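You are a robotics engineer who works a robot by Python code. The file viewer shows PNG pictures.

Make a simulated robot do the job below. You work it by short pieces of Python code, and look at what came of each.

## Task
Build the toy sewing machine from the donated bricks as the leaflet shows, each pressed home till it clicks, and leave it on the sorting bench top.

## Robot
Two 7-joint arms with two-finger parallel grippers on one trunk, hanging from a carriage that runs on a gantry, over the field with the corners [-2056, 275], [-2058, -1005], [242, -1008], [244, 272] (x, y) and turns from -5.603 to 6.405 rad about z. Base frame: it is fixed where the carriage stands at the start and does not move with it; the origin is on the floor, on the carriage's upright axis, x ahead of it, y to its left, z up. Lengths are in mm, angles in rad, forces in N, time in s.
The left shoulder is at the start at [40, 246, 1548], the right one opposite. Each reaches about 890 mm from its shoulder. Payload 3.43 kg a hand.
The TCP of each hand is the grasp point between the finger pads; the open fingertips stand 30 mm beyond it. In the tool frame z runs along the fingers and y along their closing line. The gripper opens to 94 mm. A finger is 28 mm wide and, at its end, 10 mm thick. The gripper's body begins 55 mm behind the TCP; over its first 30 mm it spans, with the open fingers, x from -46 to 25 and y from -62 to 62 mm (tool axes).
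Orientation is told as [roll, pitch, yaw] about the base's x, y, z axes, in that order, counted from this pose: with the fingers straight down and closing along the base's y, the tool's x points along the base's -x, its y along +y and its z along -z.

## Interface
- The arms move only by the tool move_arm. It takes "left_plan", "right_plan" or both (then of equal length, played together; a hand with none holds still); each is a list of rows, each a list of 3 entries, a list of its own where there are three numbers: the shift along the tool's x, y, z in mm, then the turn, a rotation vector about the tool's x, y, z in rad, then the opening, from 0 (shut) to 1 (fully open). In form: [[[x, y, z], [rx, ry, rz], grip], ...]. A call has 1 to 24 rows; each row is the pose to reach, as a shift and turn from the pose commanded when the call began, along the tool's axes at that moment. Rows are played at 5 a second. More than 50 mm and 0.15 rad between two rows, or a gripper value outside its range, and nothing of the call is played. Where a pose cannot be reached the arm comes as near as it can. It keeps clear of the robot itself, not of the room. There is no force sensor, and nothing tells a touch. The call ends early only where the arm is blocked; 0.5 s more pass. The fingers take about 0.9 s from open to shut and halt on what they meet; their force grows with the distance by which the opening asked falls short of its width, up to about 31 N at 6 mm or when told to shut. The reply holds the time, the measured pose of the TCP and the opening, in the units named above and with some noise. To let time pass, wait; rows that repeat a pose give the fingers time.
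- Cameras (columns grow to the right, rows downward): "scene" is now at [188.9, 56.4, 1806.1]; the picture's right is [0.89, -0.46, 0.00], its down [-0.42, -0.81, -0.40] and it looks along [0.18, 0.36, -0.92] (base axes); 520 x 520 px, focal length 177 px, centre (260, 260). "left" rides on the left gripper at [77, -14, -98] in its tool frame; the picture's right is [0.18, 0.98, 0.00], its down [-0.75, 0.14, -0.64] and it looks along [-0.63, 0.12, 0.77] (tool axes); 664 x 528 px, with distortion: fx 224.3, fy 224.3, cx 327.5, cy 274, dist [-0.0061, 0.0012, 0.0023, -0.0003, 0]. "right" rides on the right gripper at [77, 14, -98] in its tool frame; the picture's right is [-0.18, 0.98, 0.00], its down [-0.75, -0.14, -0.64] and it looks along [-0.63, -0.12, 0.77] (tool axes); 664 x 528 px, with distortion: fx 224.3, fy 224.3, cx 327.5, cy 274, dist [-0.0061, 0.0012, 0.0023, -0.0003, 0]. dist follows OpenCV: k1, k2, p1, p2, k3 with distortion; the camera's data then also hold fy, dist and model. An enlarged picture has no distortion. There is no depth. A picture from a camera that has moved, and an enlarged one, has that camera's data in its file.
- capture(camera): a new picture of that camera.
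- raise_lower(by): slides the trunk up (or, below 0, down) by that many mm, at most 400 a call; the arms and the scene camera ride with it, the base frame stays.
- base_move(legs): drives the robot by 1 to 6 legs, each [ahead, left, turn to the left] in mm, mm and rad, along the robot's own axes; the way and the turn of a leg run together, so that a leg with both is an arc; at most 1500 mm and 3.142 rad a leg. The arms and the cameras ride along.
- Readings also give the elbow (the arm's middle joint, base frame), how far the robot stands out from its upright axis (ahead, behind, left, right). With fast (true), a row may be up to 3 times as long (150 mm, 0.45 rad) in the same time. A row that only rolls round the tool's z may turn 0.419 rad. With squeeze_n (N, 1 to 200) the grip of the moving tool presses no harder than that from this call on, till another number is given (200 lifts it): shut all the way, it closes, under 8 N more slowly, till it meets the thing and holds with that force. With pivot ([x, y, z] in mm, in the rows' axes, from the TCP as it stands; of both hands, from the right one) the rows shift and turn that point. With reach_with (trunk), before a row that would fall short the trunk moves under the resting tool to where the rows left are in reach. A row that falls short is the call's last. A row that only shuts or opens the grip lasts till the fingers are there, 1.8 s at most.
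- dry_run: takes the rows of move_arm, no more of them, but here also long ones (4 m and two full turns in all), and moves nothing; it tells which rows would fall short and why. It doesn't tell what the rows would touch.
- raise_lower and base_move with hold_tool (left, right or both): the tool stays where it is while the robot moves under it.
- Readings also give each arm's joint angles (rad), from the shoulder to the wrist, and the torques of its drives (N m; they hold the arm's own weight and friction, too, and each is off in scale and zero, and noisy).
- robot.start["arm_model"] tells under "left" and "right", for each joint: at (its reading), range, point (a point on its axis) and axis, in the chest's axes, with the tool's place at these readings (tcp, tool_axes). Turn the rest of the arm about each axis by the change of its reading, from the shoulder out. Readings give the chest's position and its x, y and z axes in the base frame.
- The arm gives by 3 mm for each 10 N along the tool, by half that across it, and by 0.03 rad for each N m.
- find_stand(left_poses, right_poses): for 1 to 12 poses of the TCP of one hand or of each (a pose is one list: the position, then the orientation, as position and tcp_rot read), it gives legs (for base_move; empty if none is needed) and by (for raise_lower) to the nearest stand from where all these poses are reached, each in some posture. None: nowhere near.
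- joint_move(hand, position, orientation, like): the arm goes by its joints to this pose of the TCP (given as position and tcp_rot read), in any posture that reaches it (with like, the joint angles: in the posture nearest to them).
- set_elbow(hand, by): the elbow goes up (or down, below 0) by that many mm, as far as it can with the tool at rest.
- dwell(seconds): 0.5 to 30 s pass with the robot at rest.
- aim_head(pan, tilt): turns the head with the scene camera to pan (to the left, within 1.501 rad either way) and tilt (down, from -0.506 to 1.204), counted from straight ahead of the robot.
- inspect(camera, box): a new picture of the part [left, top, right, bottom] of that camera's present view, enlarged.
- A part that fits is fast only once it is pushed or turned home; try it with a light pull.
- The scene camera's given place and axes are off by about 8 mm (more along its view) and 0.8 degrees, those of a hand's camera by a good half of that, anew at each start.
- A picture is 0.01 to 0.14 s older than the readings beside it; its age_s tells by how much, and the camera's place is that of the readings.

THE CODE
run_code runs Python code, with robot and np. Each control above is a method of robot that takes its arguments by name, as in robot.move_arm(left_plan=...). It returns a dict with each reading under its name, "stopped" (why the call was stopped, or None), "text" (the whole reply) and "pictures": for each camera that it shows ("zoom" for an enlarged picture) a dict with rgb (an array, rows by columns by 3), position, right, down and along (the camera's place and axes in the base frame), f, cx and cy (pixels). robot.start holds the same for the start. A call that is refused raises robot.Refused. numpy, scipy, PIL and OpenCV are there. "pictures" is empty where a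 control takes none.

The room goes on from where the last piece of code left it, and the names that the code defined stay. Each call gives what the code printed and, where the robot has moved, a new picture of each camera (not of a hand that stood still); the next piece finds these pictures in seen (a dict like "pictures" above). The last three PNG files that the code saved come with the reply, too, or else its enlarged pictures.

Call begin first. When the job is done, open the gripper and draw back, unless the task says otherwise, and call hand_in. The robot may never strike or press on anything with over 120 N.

Request:
begin()

```text
The code runs in /workdir/runs/start0.
time_s: 0.0
left_position: [278.3, 277.9, 1065.1]
left_tcp_rot: [-0.001, 0.0, 0.001]
left_finger_gap: 94.0
left_joint angles: [-0.459, -0.012, 0.066, 2.183, 0.119, -1.728, -0.183]
left_joint torques: [3.65, 1.28, -0.71, 8.98, -0.05, 0.0, -0.05]
left_elbow: [-82.1, 244.9, 1229.6]
right_position: [495.1, -28.2, 1105.7]
right_tcp_rot: [-0.001, 0.0, 0.001]
right_finger_gap: 94.0
right_joint angles: [0.326, -0.134, -0.464, 1.459, 0.129, -1.81, 0.356]
right_joint torques: [20.08, -6.13, 2.8, 10.76, -0.07, 0.14, -0.12]
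right_elbow: [172.7, -185.4, 1244.8]
trunk travel left (down, up): [-781.0, 0.0]
robot x, y, heading: [1.0, -0.5, -0.006]
stands out: [544.0, 144.0, 339.0, 311.0]
chest position: [0.5, -0.2, 1548.6]
chest axes: [[1.0, 0.0, 0.0], [0.0, 1.0, 0.0], [0.0, 0.0, 1.0]]
head pan, tilt: [1.098, 1.157]
at 0 s; pictures: scene, right, left
```

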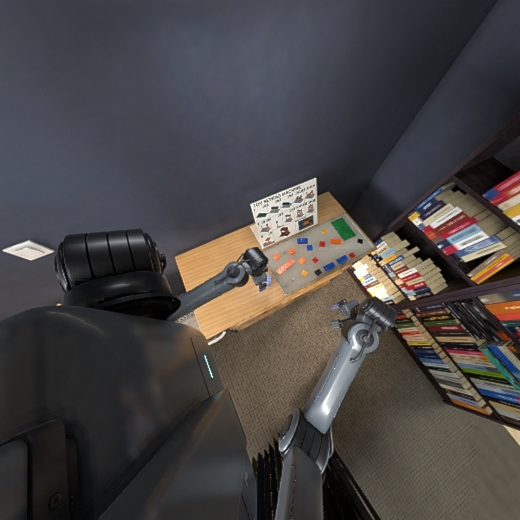

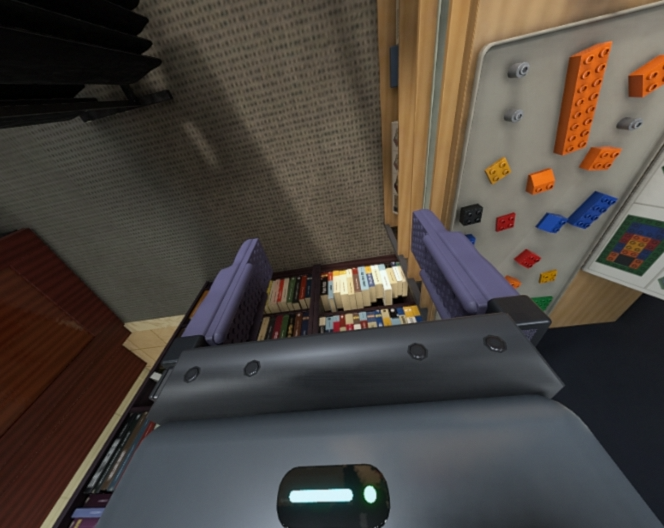

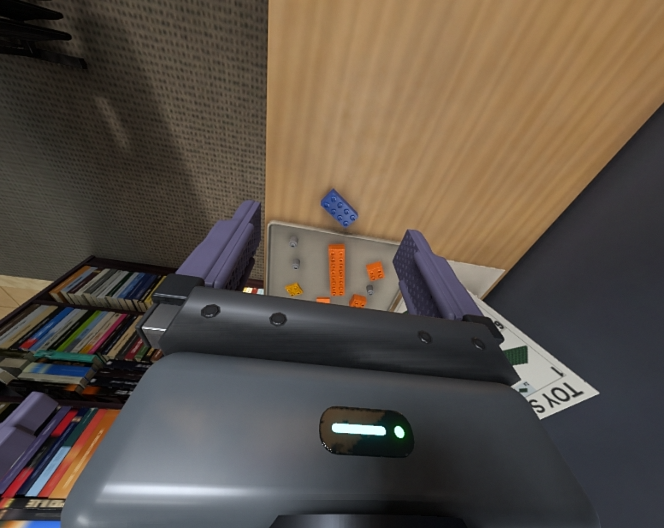

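```python
print(robot.start.keys())
for k,v in robot.start['pictures'].items():
    print(k,{a:b for a,b in v.items() if a!='rgb'})
print(robot.start['arm_model'])
r=robot.inspect(camera='scene',box=[240,170,330,260])
r2=robot.inspect(camera='scene',box=[255,195,385,305])
print(r['text'])
```

```text
dict_keys(['stopped', 'text', 'time_s', 'left_position', 'left_tcp_rot', 'left_finger_gap', 'left_joint angles', 'left_joint torques', 'left_elbow', 'right_position', 'right_tcp_rot', 'right_finger_gap', 'right_joint angles', 'right_joint torques', 'right_elbow', 'trunk travel left (down, up)', 'robot x, y, heading', 'stands out', 'chest position', 'chest axes', 'head pan, tilt', 'pictures', 'arm_model'])
scene {'position': array([ 188.9,   56.4, 1806.1]), 'right': array([ 0.89 , -0.456,  0.   ]), 'down': array([-0.4175, -0.8148, -0.4021]), 'along': array([ 0.1834,  0.3578, -0.9156]), 'f': 176.9, 'cx': 260.0, 'cy': 260.0, 'age_s': 0.039}
right {'position': array([ 415.9,  -13. , 1203.9]), 'right': array([1.839e-01, 9.829e-01, 7.000e-04]), 'down': array([ 0.753 , -0.1413,  0.6427]), 'along': array([ 0.6318, -0.1177, -0.7661]), 'f': 224.3, 'cx': 327.5, 'cy': 274.0, 'fy': 224.3, 'dist': array([-0.0061,  0.0012,  0.0023, -0.0003,  0.    ]), 'model': 'radial', 'age_s': 0.032}
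left {'position': array([ 201.9,  262.8, 1164.1]), 'right': array([-1.840e-01,  9.829e-01, -3.000e-04]), 'down': array([0.7532, 0.1412, 0.6424]), 'along': array([ 0.6315,  0.1179, -0.7664]), 'f': 224.3, 'cx': 327.5, 'cy': 274.0, 'fy': 224.3, 'dist': array([-0.0061,  0.0012,  0.0023, -0.0003,  0.    ]), 'model': 'radial', 'age_s': 0.044}
{'left': {'at': [-0.45832, -0.01239, 0.06685, 2.18411, 0.11956, -1.72718, -0.18343], 'range': [[-1.15192, 2.96706], [-0.40143, 2.56563], [-2.56563, 2.56563], [0.03491, 2.51327], [-1.46608, 1.46608], [-2.00713, 2.00713], [-3.00197, 3.00197]], 'point': [[40.0, 173.2, 0.0], [40.0, 246.2, 0.0], [-5.0, 244.9, -91.1], [-81.9, 244.1, -317.6], [202.0, 262.5, -304.8], [277.9, 276.6, -292.6], [277.9, 276.6, -347.6]], 'axis': [[0.0, -1.0, 0.0], [0.8968, 0.0, -0.4425], [0.4424, 0.0123, 0.8967], [0.0654, -0.9977, -0.0186], [-0.153, -0.0284, 0.9878], [0.1825, -0.9832, 0.0], [0.0001, 0.0, 1.0]], 'slides': [False, False, False, False, False, False, False], 'tcp': [277.9, 276.6, -482.6], 'tool_axes': [[-1.0, -0.0001, 0.0001], [-0.0001, 1.0, 0.0], [-0.0001, 0.0, -1.0]]}, 'right': {'at': [0.32568, -0.13369, -0.46496, 1.4584, 0.12915, -1.80991, 0.35605], 'range': [[-1.15192, 2.96706], [-0.40143, 2.56563], [-2.56563, 2.56563], [0.03491, 2.51327], [-1.46608, 1.46608], [-2.00713, 2.00713], [-3.00197, 3.00197]], 'point': [[40.0, -173.2, 0.0], [40.0, -246.2, 0.0], [72.2, -232.6, -95.4], [173.3, -187.1, -307.4], [423.1, -55.3, -271.2], [494.3, -28.8, -252.7], [494.3, -28.8, -307.7]], 'axis': [[0.0, -1.0, 0.0], [-0.9474, 0.0, -0.3199], [0.3171, 0.1333, -0.939], [0.463, -0.8859, 0.0305], [0.2222, 0.0826, -0.9715], [0.3486, -0.9373, 0.0], [0.0001, 0.0, -1.0]], 'slides': [False, False, False, False, False, False, False], 'tcp': [494.3, -28.8, -442.7], 'tool_axes': [[-1.0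, 0.0, -0.0001], [0.0, 1.0, 0.0], [0.0001, 0.0, -1.0]]}}
5.78 times; it has an f, cx and cy of its own
at 0 s; pictures: 002_zoom.png, 003_zoom.png
```

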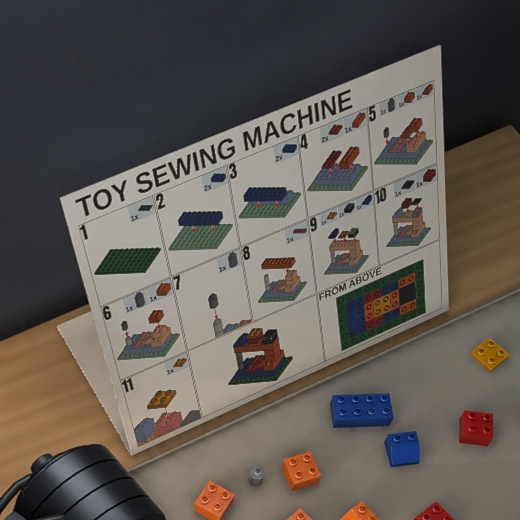

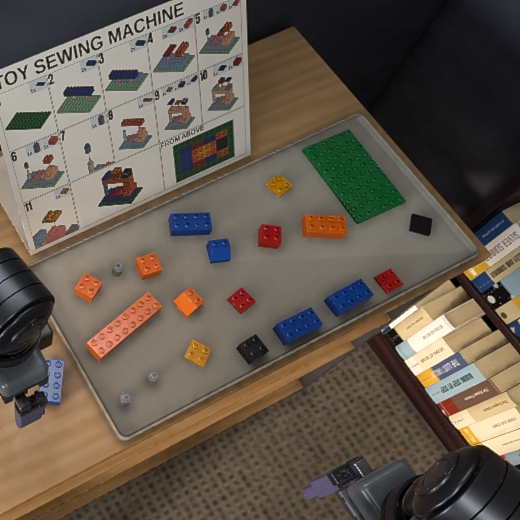

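```python
import numpy as np, cv2
from PIL import Image
from scipy.spatial.transform import Rotation as Rot
np.set_printoptions(precision=2,suppress=True,linewidth=150)
def ray(p,u,v):
    if 'dist' in p and p.get('dist') is not None and np.any(np.array(p['dist'])!=0):
        K=np.array([[p['f'],0,p['cx']],[0,p.get('fy',p['f']),p['cy']],[0,0,1]])
        x,y=cv2.undistortPoints(np.array([[[u,v]]],float),K,np.array(p['dist'],float))[0,0]
    else:
        x=(u-p['cx'])/p['f']; y=(v-p['cy'])/p.get('fy',p['f'])
    d=np.array(p['along'])+x*np.array(p['right'])+y*np.array(p['down'])
    return np.array(p['position'],float),d/np.linalg.norm(d)
def onz(p,u,v,z):
    o,d=ray(p,u,v); return o+d*(z-o[2])/d[2]
def tri(obs):
    A=np.zeros((3,3));b=np.zeros(3);rs=[]
    for p,u,v in obs:
        o,d=ray(p,u,v);M=np.eye(3)-np.outer(d,d);A+=M;b+=M@o;rs.append((o,M))
    X=np.linalg.solve(A,b)
    return X,[round(float(np.linalg.norm(M@(X-o))),2) for o,M in rs]
def proj(p,X):
    X=np.atleast_2d(np.array(X,float))-p['position']
    c=np.stack([X@p['right'],X@p['down'],X@p['along']],1)
    x=c[:,0]/c[:,2];y=c[:,1]/c[:,2]
    if p.get('dist') is not None:
        k1,k2,p1,p2,k3=p['dist'];r2=x*x+y*y;f=1+k1*r2+k2*r2**2+k3*r2**3
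        x,y=x*f+2*p1*x*y+p2*(r2+2*x*x),y*f+p1*(r2+2*y*y)+2*p2*x*y
    return np.stack([x*p['f']+p['cx'],y*p.get('fy',p['f'])+p['cy']],1)
S=robot.start['pictures']
z=r2['pictures']['zoom']
print({a:b for a,b in z.items() if a!='rgb'})
print(tri([(S['right'],498,169),(S['left'],294,289),(z,198,352)]))
print(tri([(S['right'],518,69),(S['left'],293,242),(z,125,398)]))
print(tri([(S['right'],630,123),(S['left'],370,289),(z,117,268)]))
```

```text
{'position': array([ 188.9,   56.4, 1806.1]), 'right': array([ 0.89, -0.46,  0.  ]), 'down': array([-0.42, -0.81, -0.4 ]), 'along': array([ 0.18,  0.36, -0.92]), 'f': 707.5, 'cx': 20.0, 'cy': 300.0, 'age_s': 0.039}
(array([583.54, 255.55, 785.38]), [7.46, 7.99, 11.44])
(array([446.82, 241.11, 795.86]), [4.57, 6.87, 9.76])
(array([544.05, 429.92, 793.35]), [6.43, 8.87, 10.19])
at 0 s; pictures: none, as the robot has not moved
```

```python
for n,(u,v) in dict(trayFL=(122,441),trayFR=(480,255),trayBR=(358,113),trayBL=(30,265),leafL=(30,255),leafR=(248,158),benchBR=(295,28),plate1=(303,151),plate2=(349,129),plate3=(405,203),plate4=(357,221),blue=(55,380),o8a=(92,352),o8b=(155,300)).items():
    print(n,onz(z,u,v,775))
s=S['scene']
for n,(u,v) in dict(bBL=(175,257),bFL=(207,340),bFR=(376,248),bBR=(329,192)).items():
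    print(n,onz(s,u,v,775))
r=robot.inspect(camera='left',box=[260,170,420,320])
r=robot.inspect(camera='right',box=[444,0,664,330])
```

```text
trayFL [425.52 190.68 775.  ]
trayFR [1102.51  187.48  775.  ]
trayBR [1104.85  509.08  775.  ]
trayBL [438.28 507.27 775.  ]
leafL [446.71 523.49 775.  ]
leafR [873.1  518.77 775.  ]
benchBR [1123.58  725.46  775.  ]
plate1 [967.36 487.   775.  ]
plate2 [1068.51  488.14  775.  ]
plate3 [1057.61  321.67  775.  ]
plate4 [963.32 330.64 775.  ]
blue [382.25 317.22 775.  ]
o8a [454.31 330.78 775.  ]
o8b [586.68 361.35 775.  ]
bBL [-80.18 726.63 775.  ]
bFL [-66.71 174.73 775.  ]
bFR [1112.06  188.79  775.  ]
bBR [1125.16  724.55  775.  ]
at 0 s; pictures: 004_zoom.png, 005_zoom.png
```

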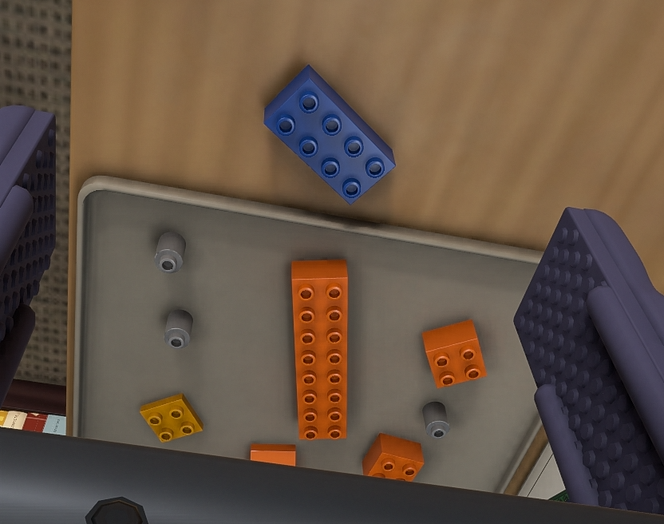

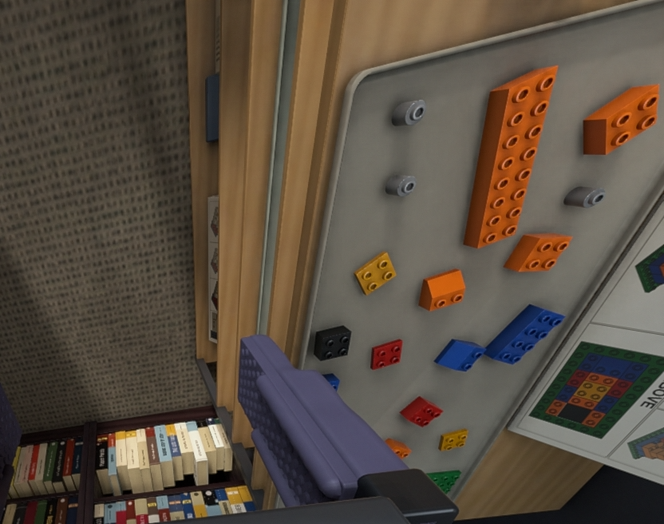

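```python
ims=[]
for pan,tilt in [(0,1.2),(0,0.3),(-1.3,0.8),(1.45,0.5)]:
    r=robot.aim_head(pan=pan,tilt=tilt)
    ims.append(r['pictures']['scene']['rgb'])
Image.fromarray(np.vstack([np.hstack(ims[:2]),np.hstack(ims[2:])])).save('look.png')
print(r['text'])
```

```text
Traceback (most recent call last):
  File "code4", line 5, in <module>
    ims.append(r['pictures']['scene']['rgb'])
               ~~~~~~~~~~~~~^^^^^^^^^
KeyError: 'scene'
at 2 s; pictures: scene
```

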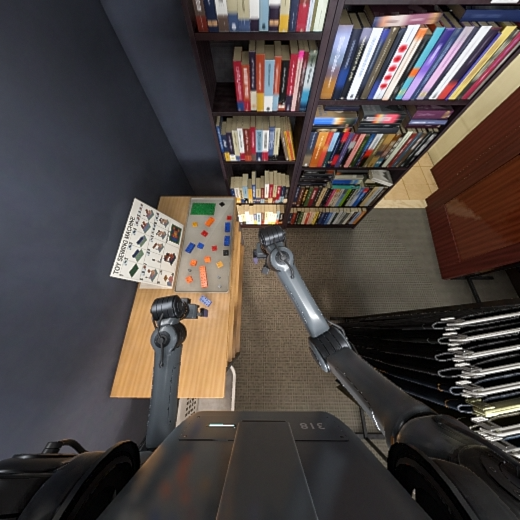

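```python
ims=[];V=[]
for pan,tilt in [(0,0.2),(-1.45,0.8),(1.45,0.4),(1.5,1.2)]:
    r=robot.aim_head(pan=pan,tilt=tilt)
    p=robot.capture(camera='scene')['pictures']['scene'];V.append(p)
    ims.append(p['rgb'])
Image.fromarray(np.vstack([np.hstack(ims[:2]),np.hstack(ims[2:])])).save('look.png')
print(r['text'])
```

```text
time_s: 9.8
left_position: [278.3, 277.8, 1065.2]
left_tcp_rot: [-0.001, 0.0, 0.001]
left_finger_gap: 94.0
left_joint angles: [-0.459, -0.012, 0.066, 2.183, 0.12, -1.728, -0.183]
left_joint torques: [3.59, 1.22, -0.43, 8.88, -0.08, 0.01, -0.05]
left_elbow: [-82.1, 244.9, 1229.6]
right_position: [495.1, -28.2, 1105.7]
right_tcp_rot: [-0.001, 0.0, 0.001]
right_finger_gap: 94.0
right_joint angles: [0.326, -0.134, -0.464, 1.459, 0.129, -1.81, 0.356]
right_joint torques: [20.16, -6.01, 2.92, 10.55, -0.06, 0.11, -0.15]
right_elbow: [172.7, -185.4, 1244.8]
trunk travel left (down, up): [-781.0, 0.0]
robot x, y, heading: [1.0, -0.5, -0.006]
stands out: [544.0, 144.0, 339.0, 311.0]
chest position: [0.5, -0.2, 1548.6]
chest axes: [[1.0, 0.0, 0.0], [0.0, 1.0, 0.0], [0.0, 0.0, 1.0]]
head pan, tilt: [1.499, 1.197]
at 10 s; pictures: scene, look.png
```

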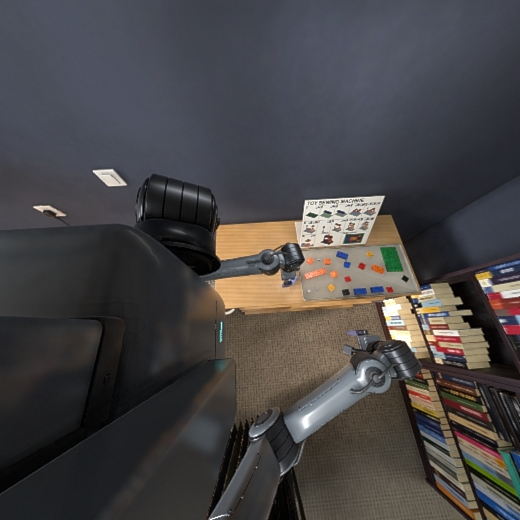

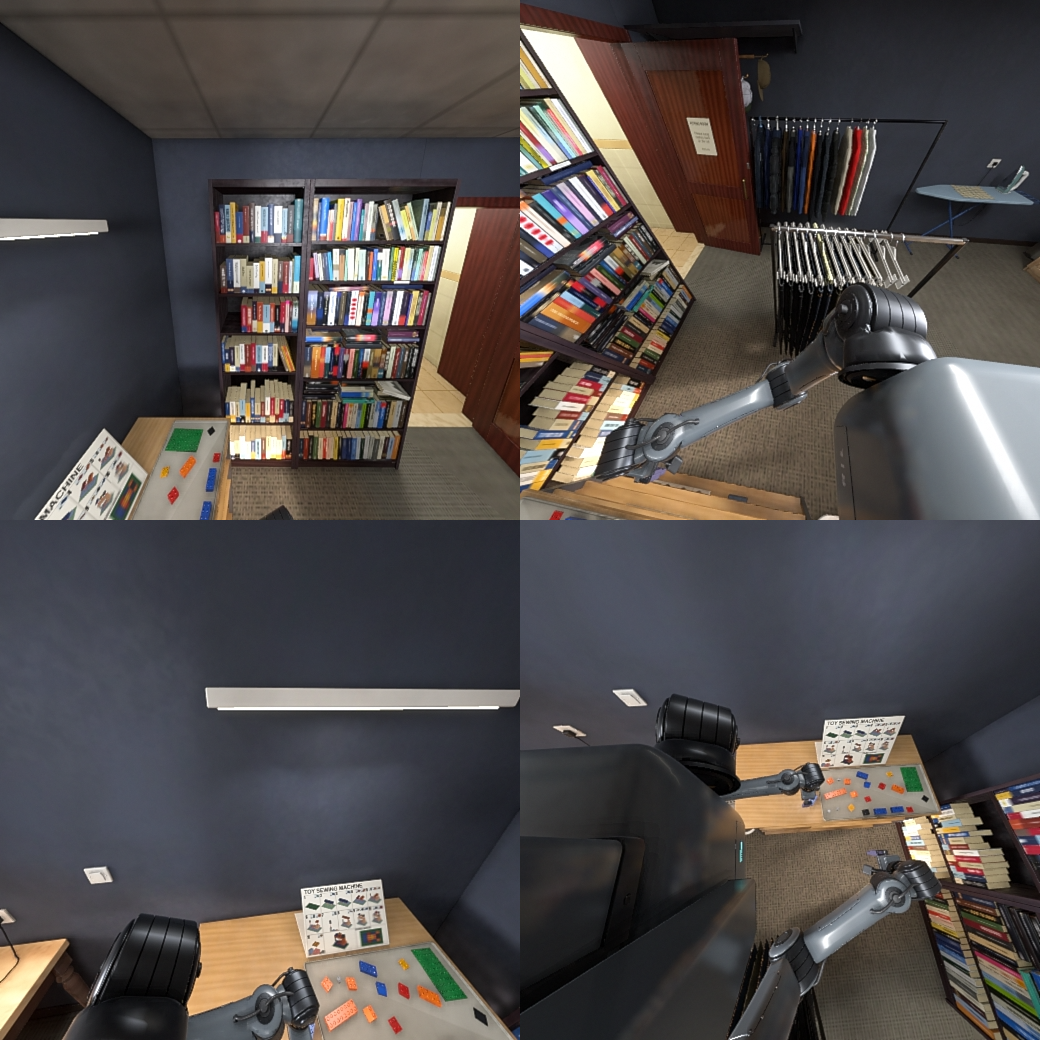

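```python
R0=np.diag([-1.,1,-1])
def Rof(rpy): return Rot.from_euler('xyz',rpy).as_matrix()@R0
def rpyof(R): return Rot.from_matrix(R@R0.T).as_euler('xyz')
ST={'r':r}
CMD={}
GR={'left':1.0,'right':1.0}
def meas(h,r=None):
    r=r or ST['r']; return np.array(r[h+'_position'],float),Rof(r[h+'_tcp_rot'])
def sync(h=None):
    for k in ([h] if h else ['left','right']): CMD[k]=meas(k)
sync()
def mkrows(h,wps,step=45,rstep=0.14):
    p0,Rr=CMD[h];rows=[];pp,Rp=p0,Rr
    for (p,R,g) in wps:
        p=np.array(p,float)
        rv=Rot.from_matrix(Rp.T@R).as_rotvec()
        n=max(1,int(np.ceil(max(np.linalg.norm(p-pp)/step,np.linalg.norm(rv)/rstep)-1e-9)))
        for i in range(1,n+1):
            rows.append((pp+(p-pp)*i/n,Rp@Rot.from_rotvec(rv*i/n).as_matrix(),g))
        pp,Rp=p,R
    return rows
def rel(h,rows):
    p0,Rr=CMD[h]
    return [[[float(x) for x in Rr.T@(p-p0)],[float(x) for x in Rot.from_matrix(Rr.T@R).as_rotvec()],float(g)] for p,R,g in rows]
def play(h,rows,quiet=False,**kw):
    for i in range(0,len(rows),20):
        ch=rows[i:i+20]
        r=robot.move_arm(**{h+'_plan':rel(h,ch)},**kw); ST['r']=r
        GR[h]=ch[-1][2]
        if r['stopped']:
            print('STOPPED',r['stopped']); print(r['text']); sync(h); return r
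        CMD[h]=(ch[-1][0],ch[-1][1])
    p,R=meas(h)
    if not quiet: print(h,'at',p,np.round(r[h+'_tcp_rot'],3).tolist(),'err',p-CMD[h][0],'gap',r[h+'_finger_gap'])
    return r
def go(h,p=None,R=None,g=None,step=45,rstep=0.14,quiet=False,**kw):
    p=CMD[h][0] if p is None else p; R=CMD[h][1] if R is None else R; g=GR[h] if g is None else g
    return play(h,mkrows(h,[(p,R,g)],step,rstep),quiet=quiet,**kw)
def dry(h,wps):
    rows=[(np.array(p,float),R,1.0) for p,R in wps]
    r=robot.dry_run(**{h+'_plan':rel(h,rows)}); return r['text']
def Rzx(zd,xd):
    zd=np.array(zd,float);zd/=np.linalg.norm(zd);xd=np.array(xd,float);xd=xd-zd*(xd@zd);xd/=np.linalg.norm(xd)
    return np.stack([xd,np.cross(zd,xd),zd],1)
def D(yaw): return Rof([0,0,yaw])
print(dry('right',[([495,-28,1105],D(1.3)),([495,-28,1105],D(1.6)),([450,0,1200],Rzx([-0.5,0.3,-0.7],[0,-1,0]))]))
print(dry('right',[([400,0,1250],Rzx([0,1,-0.3],[-1,0,0]))]))
print(dry('right',[([350,-50,1250],Rzx([-0.7,0.7,-0.3],[0,0,-1]))]))
```

```text
right hand would fall short: row 1, 2, 3 (row 1: the arm would meet the robot's body; short by 1.0 mm and 1.012 rad; another posture of the arm reaches the last pose; with reach_with the robot looks for a place from which the rows are in reach)
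right hand would fall short: row 1 (row 1: the arm would meet the robot's body; short by 164.0 mm and 1.187 rad; another posture of the arm reaches the last pose; with reach_with the robot looks for a place from which the rows are in reach)
right hand would fall short: row 1 (row 1: the arm would meet the robot's body; short by 190.0 mm and 2.321 rad; another posture of the arm reaches the last pose; with reach_with the robot looks for a place from which the rows are in reach)
at 10 s; pictures: scene
```

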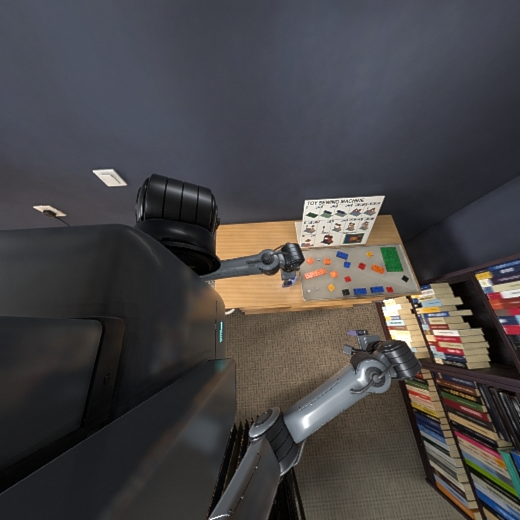

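```python
print(dry('right',[([400,-120,950],D(0)),([400,-120,950],D(1.5)),([400,-120,950],D(2.2)),([400,-120,950],D(2.8))]))
print(dry('right',[([400,-120,950],D(0)),([400,-120,950],D(-1.5)),([400,-120,950],D(-2.2)),([400,-120,950],D(-2.8))]))
print(dry('right',[([400,-120,950],D(0)),([400,-120,950],D(1.57)),([400,-50,1000],Rzx([0,1,-1],[0,-1,-1])),([400,-0,1080],Rzx([0,1,-.3],[0,-1,-1]))]))
```

```text
every row is in reach
every row is in reach
every row is in reach
at 10 s; pictures: scene
```

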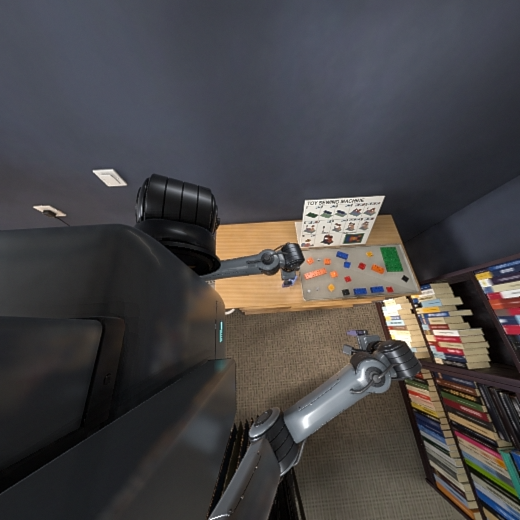

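```python
for zz in (1000,1200,1400): print(zz,onz(V[1],260,283,zz),onz(V[1],253,229,zz),onz(V[1],262,355,zz-600))
go('right',[420,-80,950],D(0))
go('right',[420,-80,950],D(1.57))
r=go('right',[420,-50,1000],Rzx([0,1,-1],[0,-1,-1]))
print(r['text'])
```

```text
1000 [ 246.41 -705.72 1000.  ] [  365.74 -1224.46  1000.  ] [ 205.77 -495.85  400.  ]
1200 [ 228.24 -557.31 1200.  ] [ 318.94 -951.56 1200.  ] [ 200.88 -438.84  600.  ]
1400 [ 210.07 -408.9  1400.  ] [ 272.13 -678.67 1400.  ] [ 195.98 -381.84  800.  ]
right at [418.3 -79.9 948.1] [-0.001, 0.0, 0.001] err [-1.7  0.1 -1.9] gap 94.0
right at [419.5 -79.7 949.7] [0.001, -0.002, 1.573] err [-0.5  0.3 -0.3] gap 94.0
right at [ 420.2  -50.7 1001.3] [0.0, -0.785, 1.568] err [ 0.2 -0.7  1.3] gap 94.0
time_s: 16.8
left_position: [278.4, 278.0, 1065.2]
left_tcp_rot: [-0.001, 0.0, 0.001]
left_finger_gap: 94.0
left_joint angles: [-0.459, -0.012, 0.066, 2.185, 0.12, -1.73, -0.183]
left_joint torques: [3.53, 1.5, -0.83, 8.92, -0.06, 0.0, -0.07]
left_elbow: [-82.1, 244.9, 1229.6]
right_position: [420.2, -50.7, 1001.3]
right_tcp_rot: [0.0, -0.785, 1.568]
right_finger_gap: 94.0
right_joint angles: [0.3, 0.351, -0.552, 1.295, -1.152, -0.302, 0.035]
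right_joint torques: [18.3, 1.43, 9.07, 8.76, -0.04, 0.81, -0.12]
right_elbow: [159.7, -347.4, 1246.0]
right joints allow a turn about the tool's z of: [3.316, -4.189]
trunk travel left (down, up): [-781.0, 0.0]
robot x, y, heading: [1.0, -0.5, -0.006]
stands out: [481.0, 144.0, 339.0, 427.0]
chest position: [1.1, 0.2, 1547.8]
chest axes: [[1.0, 0.0, 0.0001], [0.0, 1.0, 0.0001], [-0.0001, -0.0001, 1.0]]
head pan, tilt: [1.499, 1.197]
at 17 s; pictures: scene, right
```

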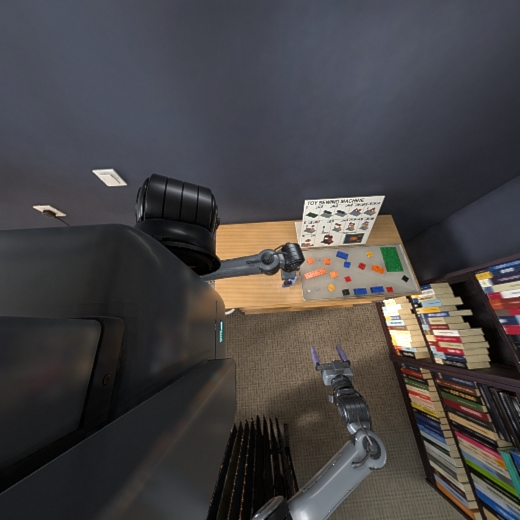

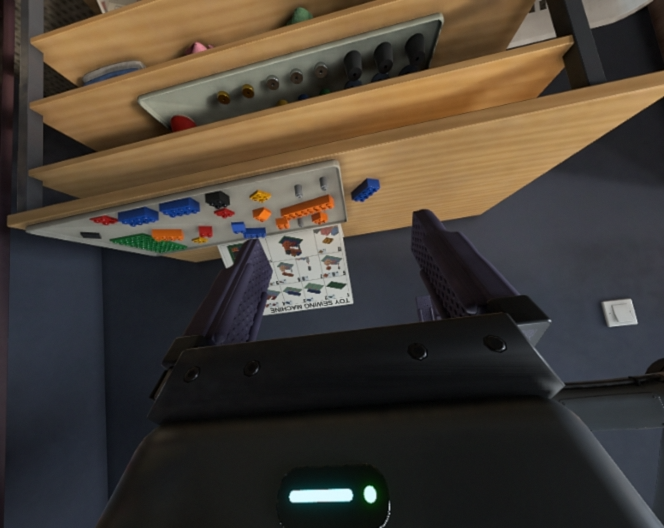

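```python
p=seen['right']
o,d=ray(p,600,380);print(o,d,[o+d*t for t in (250,350,450)])
o,d=ray(p,660,375);print(o,d,[o+d*t for t in (250,350,450)])
A=p
Rt=Rot.from_euler('z',0.6).as_matrix()@CMD['right'][1]
print(dry('right',[([420,-50,1000],Rt)]))
r=go('right',[420,-50,1000],Rt)
```

```text
[ 403.7 -174.3 1016.2] [-0.62  0.72  0.32] [array([ 249.89,    5.89, 1096.04]), array([ 188.37,   77.96, 1127.98]), array([ 126.84,  150.04, 1159.91])]
[ 403.7 -174.3 1016.2] [-0.69  0.66  0.29] [array([ 230.45,   -9.35, 1088.84]), array([ 161.15,   56.63, 1117.9 ]), array([  91.85,  122.61, 1146.96])]
every row is in reach
right at [417.9 -50.7 998.5] [0.004, -0.789, 2.162] err [-2.1 -0.7 -1.5] gap 94.0
at 18 s; pictures: scene, right
```

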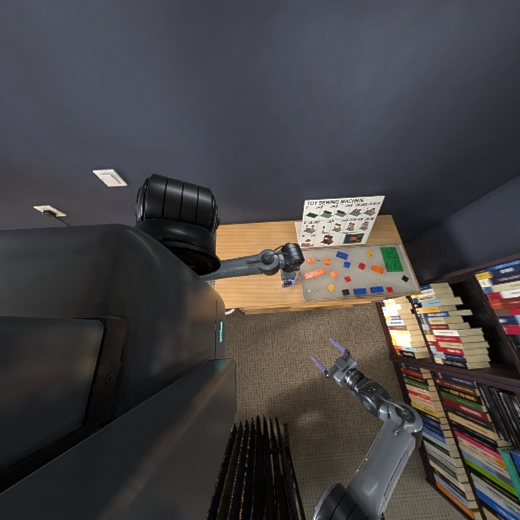

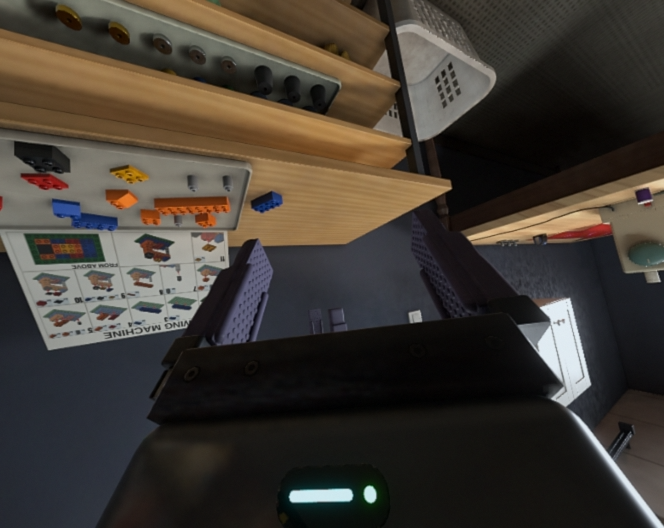

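```python
p=seen['right']
for zz in range(800,1500,100): print(zz,proj(p,[[0,0,zz],[100,0,zz],[0,-120,zz]]).round().tolist())
Rt=Rzx([-0.7,0.7,-0.35],[0,0,-1])
print(dry('right',[([420,-50,1000],Rt)]))
```

```text
800 [[515.0, 142.0], [482.0, 129.0], [630.0, 79.0]]
900 [[528.0, 198.0], [496.0, 192.0], [652.0, 154.0]]
1000 [[542.0, 257.0], [510.0, 260.0], [676.0, 236.0]]
1100 [[556.0, 319.0], [526.0, 331.0], [701.0, 324.0]]
1200 [[571.0, 385.0], [542.0, 407.0], [730.0, 419.0]]
1300 [[586.0, 454.0], [559.0, 488.0], [762.0, 524.0]]
1400 [[603.0, 527.0], [577.0, 575.0], [802.0, 643.0]]
every row is in reach
at 18 s; pictures: scene
```

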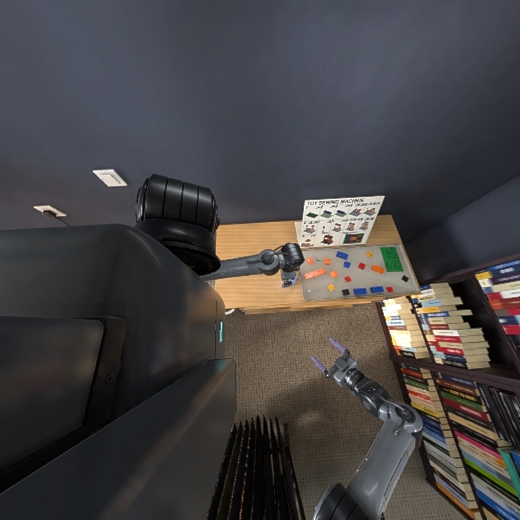

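```python
go('right',[400,-100,980],D(1.0))
go('right',[370,-180,980],D(0))
print(ST['r']['right_elbow'],ST['r']['stands out'])
r=robot.base_move(legs=[[220,0,0],[0,0,1.575]]);ST['r']=r;sync()
print(r['text'])
r=robot.aim_head(pan=-0.3,tilt=1.05)
```

```text
right at [400.7 -99.6 979.9] [-0.002, -0.002, 0.997] err [ 0.7  0.4 -0.1] gap 94.0
right at [ 368.2 -179.6  978.4] [0.002, 0.001, -0.002] err [-1.8  0.4 -1.6] gap 94.0
[186.1, -408.5, 1286.5] [463.0, 144.0, 339.0, 490.0]
time_s: 28.3
left_position: [-53.9, 277.0, 1066.4]
left_tcp_rot: [0.0, 0.001, 1.576]
left_finger_gap: 94.0
left_joint angles: [-0.459, -0.014, 0.068, 2.183, 0.12, -1.724, -0.185]
left_joint torques: [3.6, 1.49, -0.84, 8.65, -0.07, -0.06, -0.04]
left_elbow: [-19.2, -83.1, 1228.0]
right_position: [402.0, 368.7, 978.1]
right_tcp_rot: [0.0, 0.003, 1.577]
right_finger_gap: 94.0
right_joint angles: [0.457, 0.565, -0.963, 1.553, -1.333, -0.855, 2.155]
right_joint torques: [17.75, 3.81, 11.16, 7.73, 0.05, 0.19, -0.15]
right_elbow: [628.9, 191.0, 1285.2]
trunk travel left (down, up): [-782.0, -1.0]
robot x, y, heading: [225.9, -1.3, 1.577]
stands out: [463.0, 145.0, 339.0, 490.0]
chest position: [225.1, -0.4, 1548.6]
chest axes: [[-0.0052, 1.0, 0.0], [-1.0, -0.0052, 0.0], [0.0, 0.0, 1.0]]
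head pan, tilt: [1.499, 1.197]
at 30 s; pictures: scene, right, left
```

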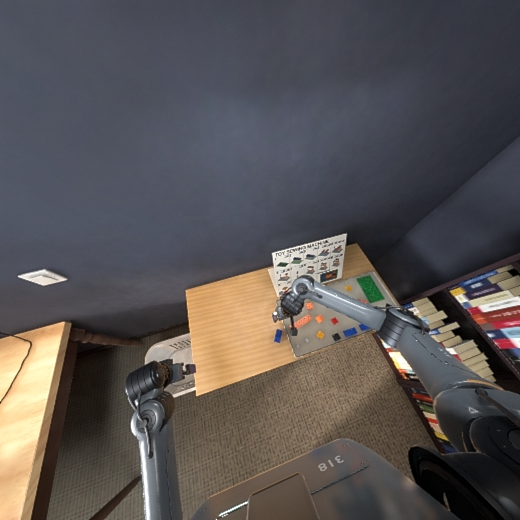

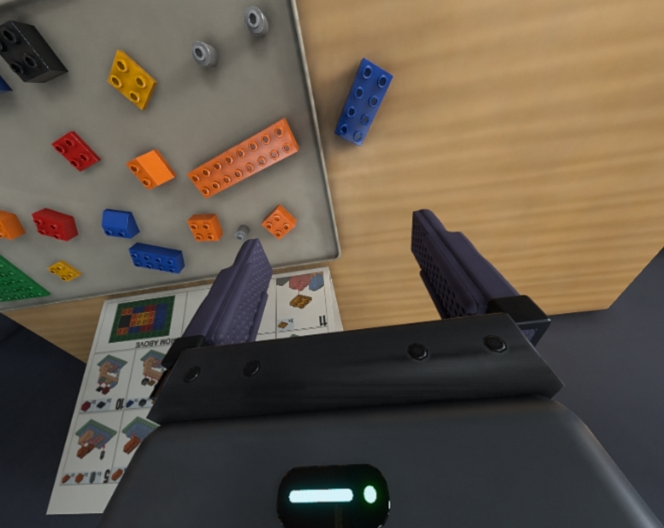

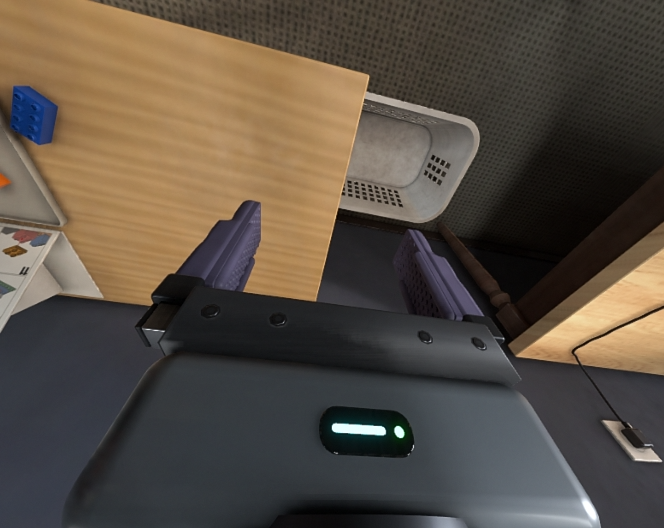

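```python
Rl=Rzx([0,1,-0.1],[0,-1,-10])
print(dry('right',[([560,300,1000],D(1.57)),([660,380,1030],Rl)]))
go('right',[560,300,1000],D(1.57))
r=go('right',[660,380,1030],Rl)
print(r['right_joint angles'],r['right_elbow'])
```

```text
every row is in reach
right at [559.  300.2 999.9] [0.002, -0.002, 1.567] err [-1.   0.2 -0.1] gap 94.0
right at [ 660.2  380.7 1029.6] [0.002, -1.477, 1.571] err [ 0.2  0.7 -0.4] gap 94.0
[-0.209, 0.894, -0.958, 1.363, 1.073, 0.171, 1.08] [721.3, 9.6, 1318.9]
at 35 s; pictures: scene, right
```

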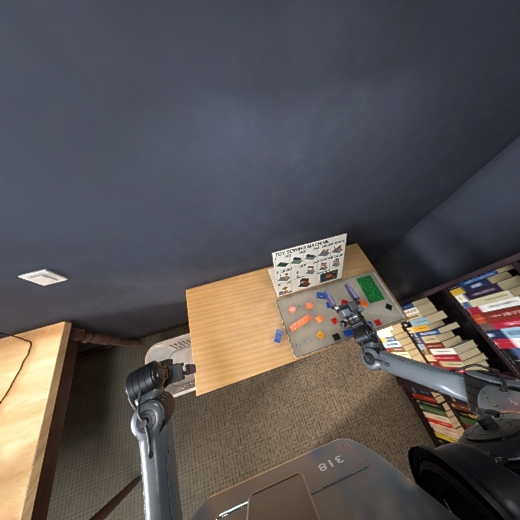

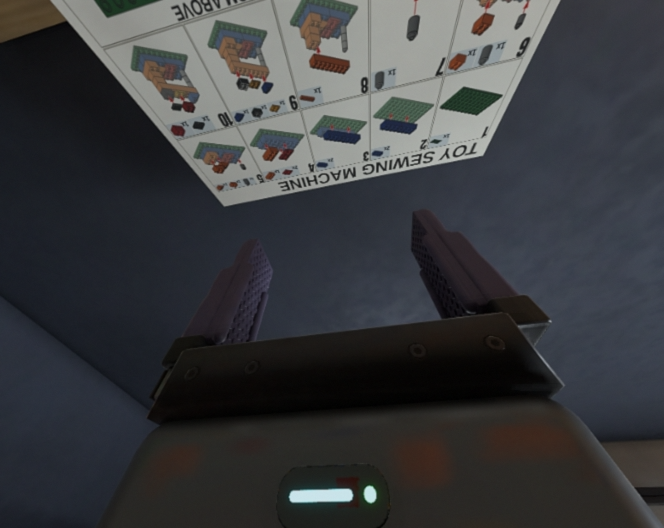

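```python
L1=seen['right']
r=go('right',[660,380,1000],Rzx([0,1,-0.55],[0,-1,-10]))
```

```text
right at [661.2 380.3 999.4] [-0.005, -1.069, 1.573] err [ 1.2  0.3 -0.6] gap 94.0
at 36 s; pictures: scene, right
```

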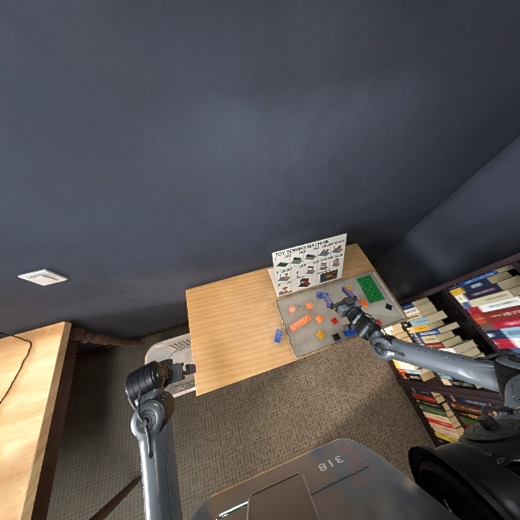

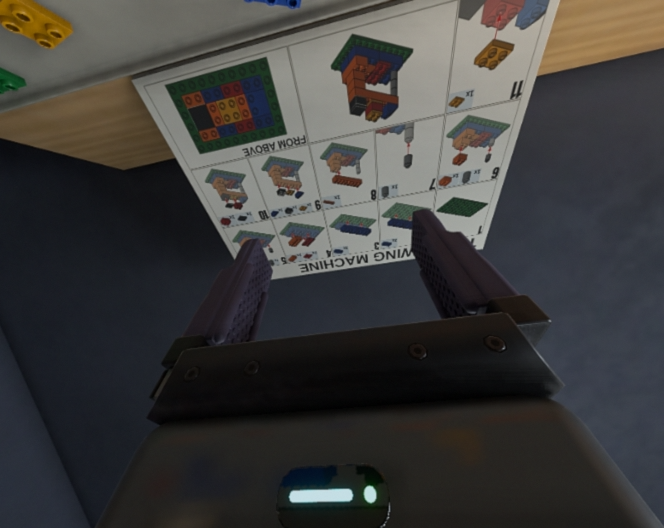

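```python
L2=seen['right']
TL=tri([(L1,484,155),(L2,484,249)]);print(TL)
zz=z
print(tri([(L1,223,207),(S['scene'],316.3,177.8)]))
print(tri([(L1,484,155),(S['scene'],250.6,204)]))
print(tri([(L2,131,79),(zz,248,158)]), onz(L2,131,79,778))
def warp_plane(p,O,ex,ey,w,h,s):
    xs=(np.arange(int(w*s))+0.5)/s;ys=(np.arange(int(h*s))+0.5)/s
    X,Y=np.meshgrid(xs,ys);P=O+X.reshape(-1,1)*ex+Y.reshape(-1,1)*ey
    uv=proj(p,P).astype(np.float32).reshape(len(ys),len(xs),2)
    return cv2.remap(p['rgb'],uv[...,0]-0.5,uv[...,1]-0.5,cv2.INTER_CUBIC)
def zoom_pts(cam,P,base=None,minw=60):
    base=base or robot.capture(camera=cam)['pictures'][cam]
    uv=proj(base,P);H,W=base['rgb'].shape[:2]
    l,t=uv.min(0)-2;rr,b=uv.max(0)+2
    if rr-l<minw: c=(l+rr)/2;l,rr=c-minw/2,c+minw/2
    if b-t<minw*0.8: c=(t+b)/2;t,b=c-minw*.4,c+minw*.4
    box=[int(max(0,l)),int(max(0,t)),int(min(W,rr+1)),int(min(H,b+1))]
    return robot.inspect(camera=cam,box=box)['pictures']['zoom']
```

```text
(array([ 385.22,  732.44, 1062.99]), [0.77, 0.77])
(array([ 862.18,  666.32, 1056.23]), [5.98, 5.98])
(array([ 436.17,  661.09, 1052.15]), [9.69, 9.69])
(array([858.57, 514.5 , 787.37]), [5.8, 5.8]) [861.39 526.24 778.  ]
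at 36 s; pictures: none, as the robot has not moved
```

```python
LO=np.array([440,660,1053.]);Lx=np.array([1,0.005,0]);Ly=np.array([0,-140,-273.]);Ly/=np.linalg.norm(Ly)
def panel(u,v,w,h,s,name=None,cam='right',gain=1.6):
    P=[LO+Lx*a+Ly*b for a in (u,u+w) for b in (v,v+h)]
    zp=zoom_pts(cam,P)
    im=warp_plane(zp,LO+Lx*u+Ly*v,Lx,Ly,w,h,s)
    im=np.clip(im.astype(float)*gain,0,255).astype(np.uint8)
    if name: Image.fromarray(im).save(name)
    return im
Image.fromarray(warp_plane(L2,LO-Lx*20-Ly*20,Lx,Ly,460,340,2)).save('all.png')
a=panel(90,205,165,100,7,'fin.png')
a=panel(255,205,165,100,7,'top.png')
```

```text
at 36 s; pictures: all.png, fin.png, top.png
```

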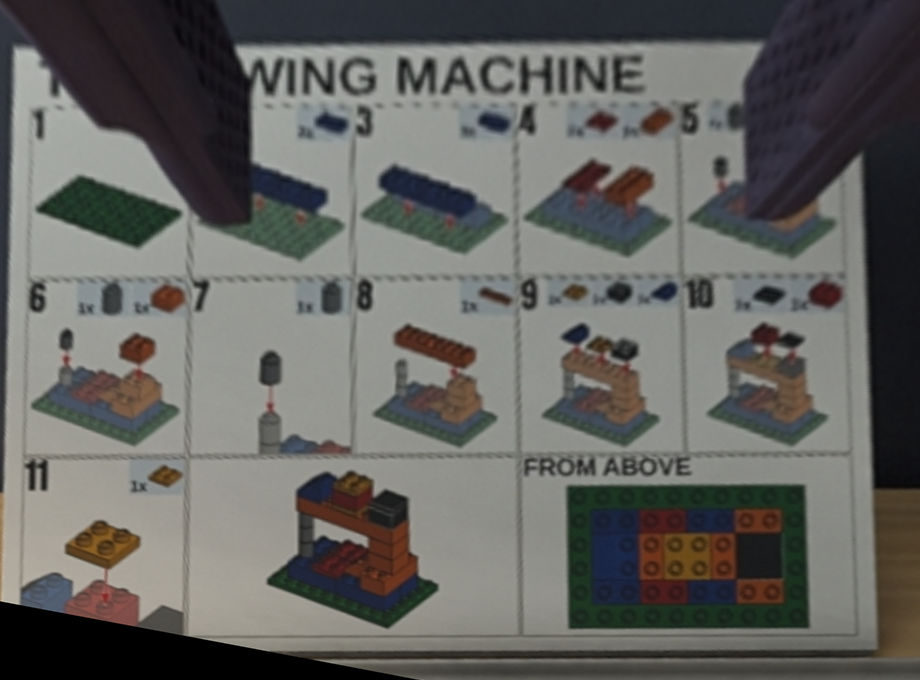

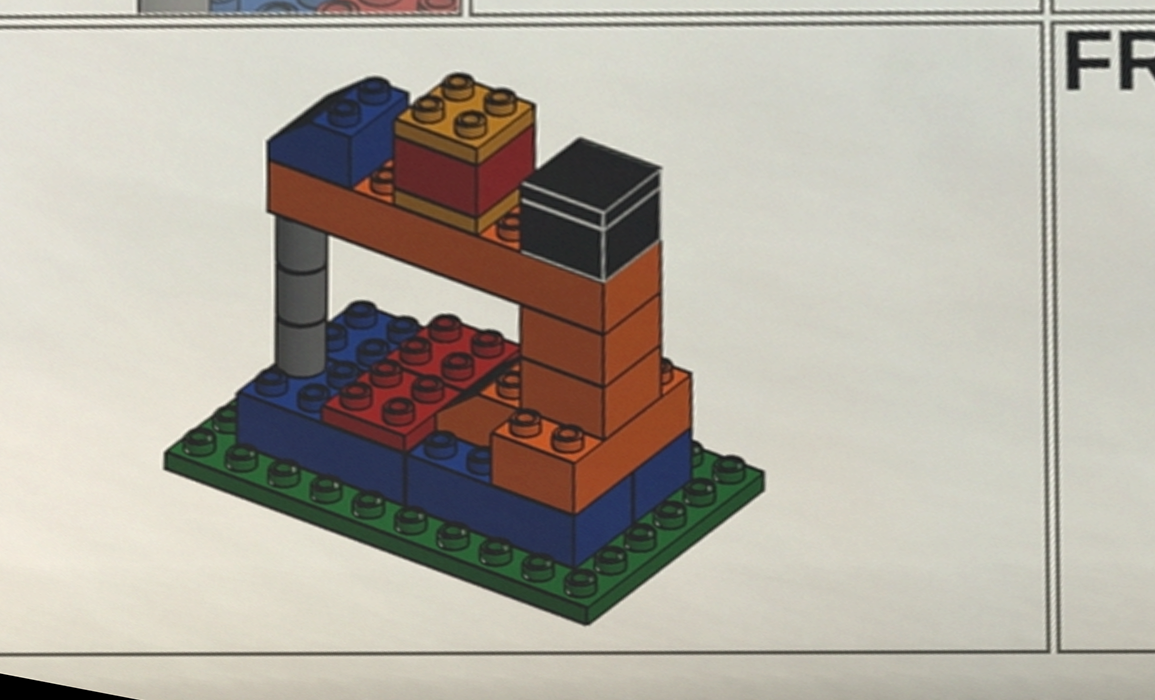

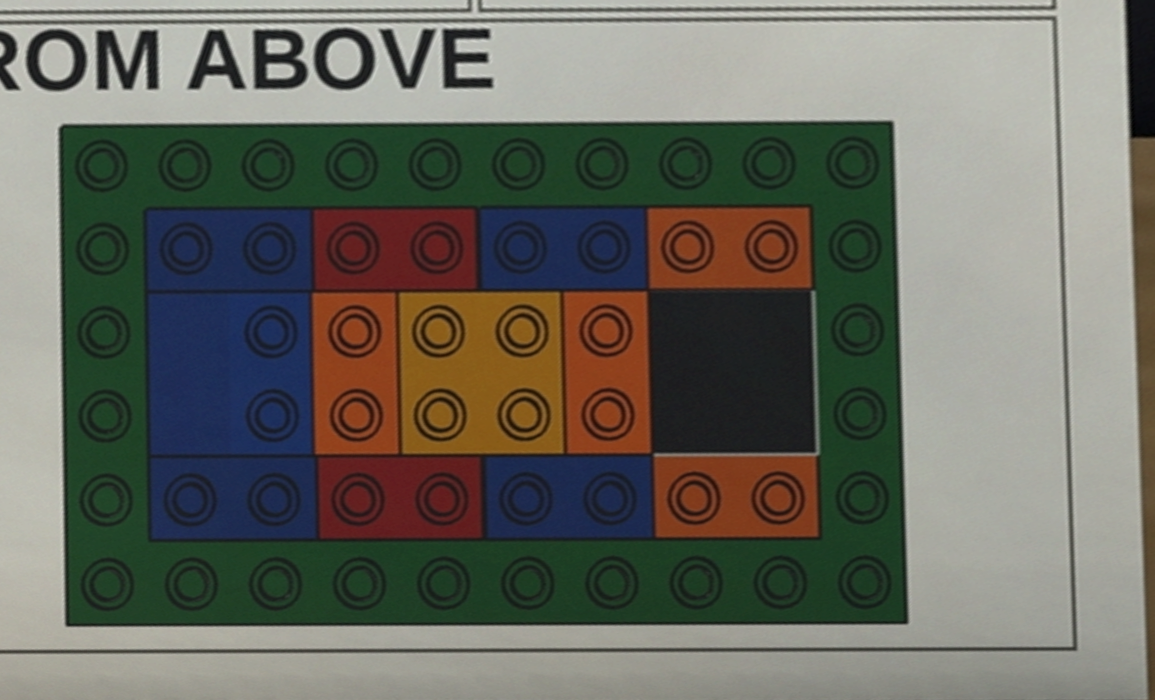

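```python
ps=[panel(3+82.3*i,116,86,92,7) for i in range(5)]
p11=panel(3,205,86,92,7)
Image.fromarray(np.hstack(ps[:2])).save('s67.png')
Image.fromarray(np.hstack(ps[2:4])).save('s89.png')
Image.fromarray(np.hstack([ps[4],p11])).save('s1011.png')
```

```text
at 36 s; pictures: s67.png, s89.png, s1011.png
```

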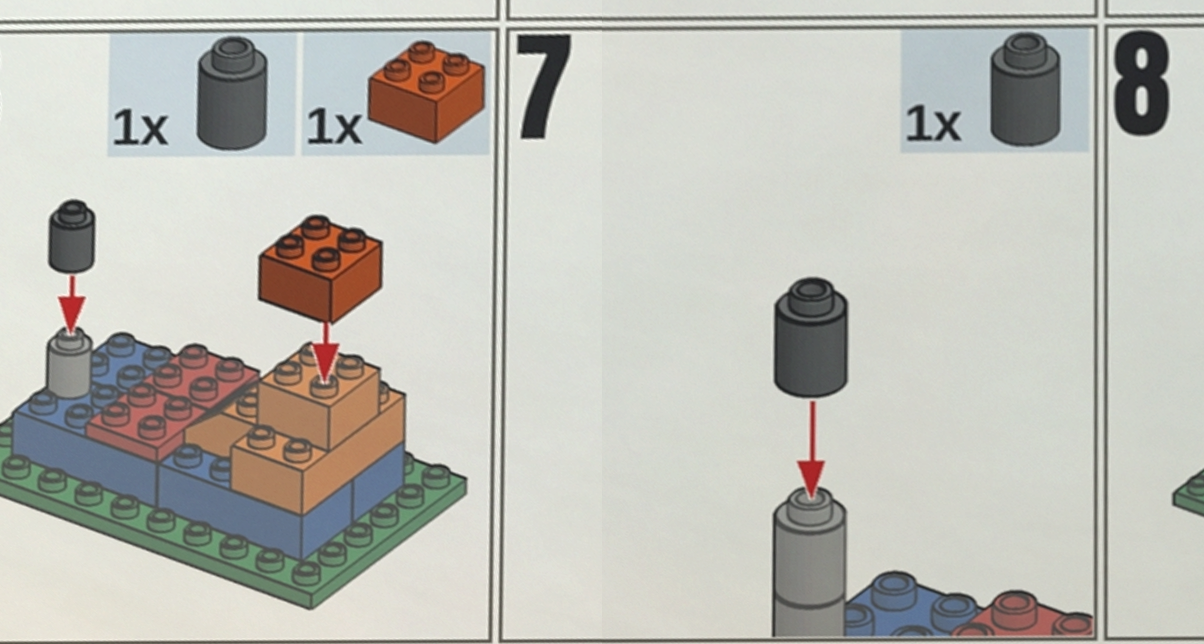

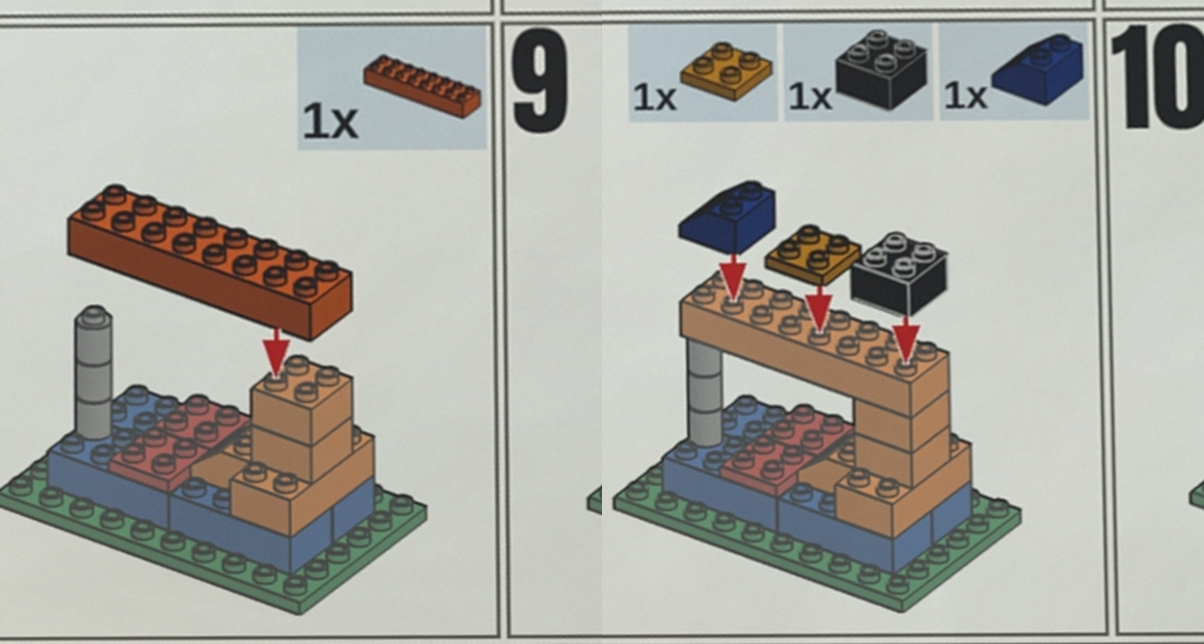

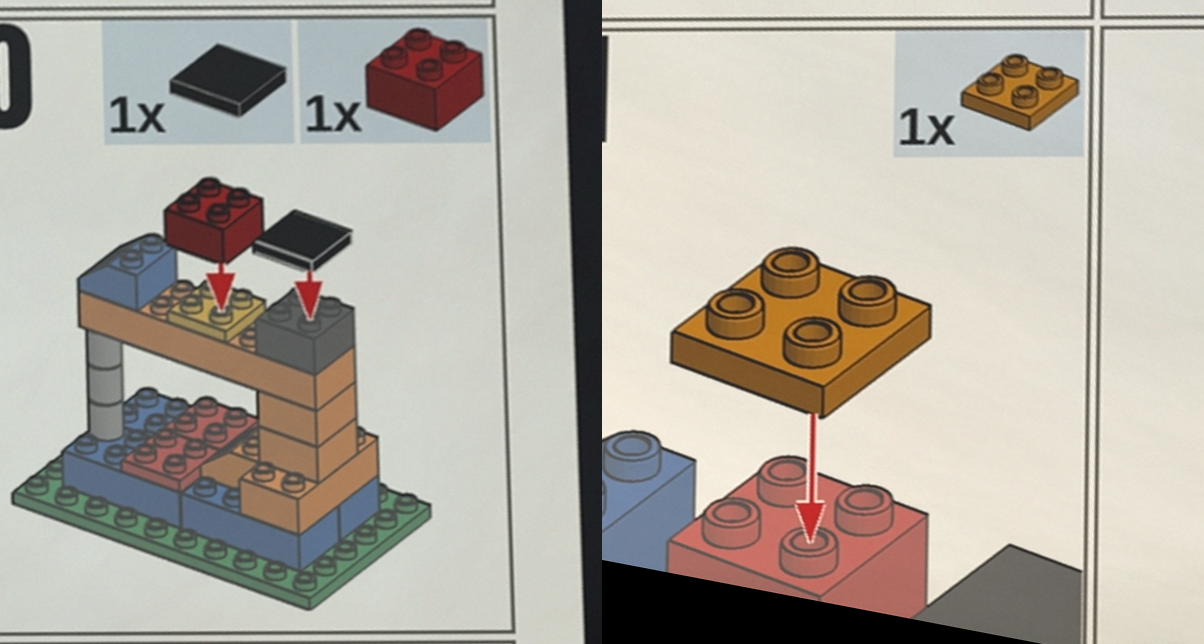

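```python
r=go('right',[660,450,1070],Rzx([0,1,-0.2],[0,-1,-10]))
ps=[panel(0+82.3*i,26,90,97,7) for i in range(5)]
Image.fromarray(np.hstack(ps[:2])).save('s12.png')
Image.fromarray(np.hstack(ps[2:4])).save('s34.png')
Image.fromarray(ps[4]).save('s5.png')
```

```text
right at [ 660.   450.  1070.8] [0.006, -1.371, 1.562] err [0.  0.  0.8] gap 94.0
at 37 s; pictures: scene, right, s12.png, s34.png, s5.png
```

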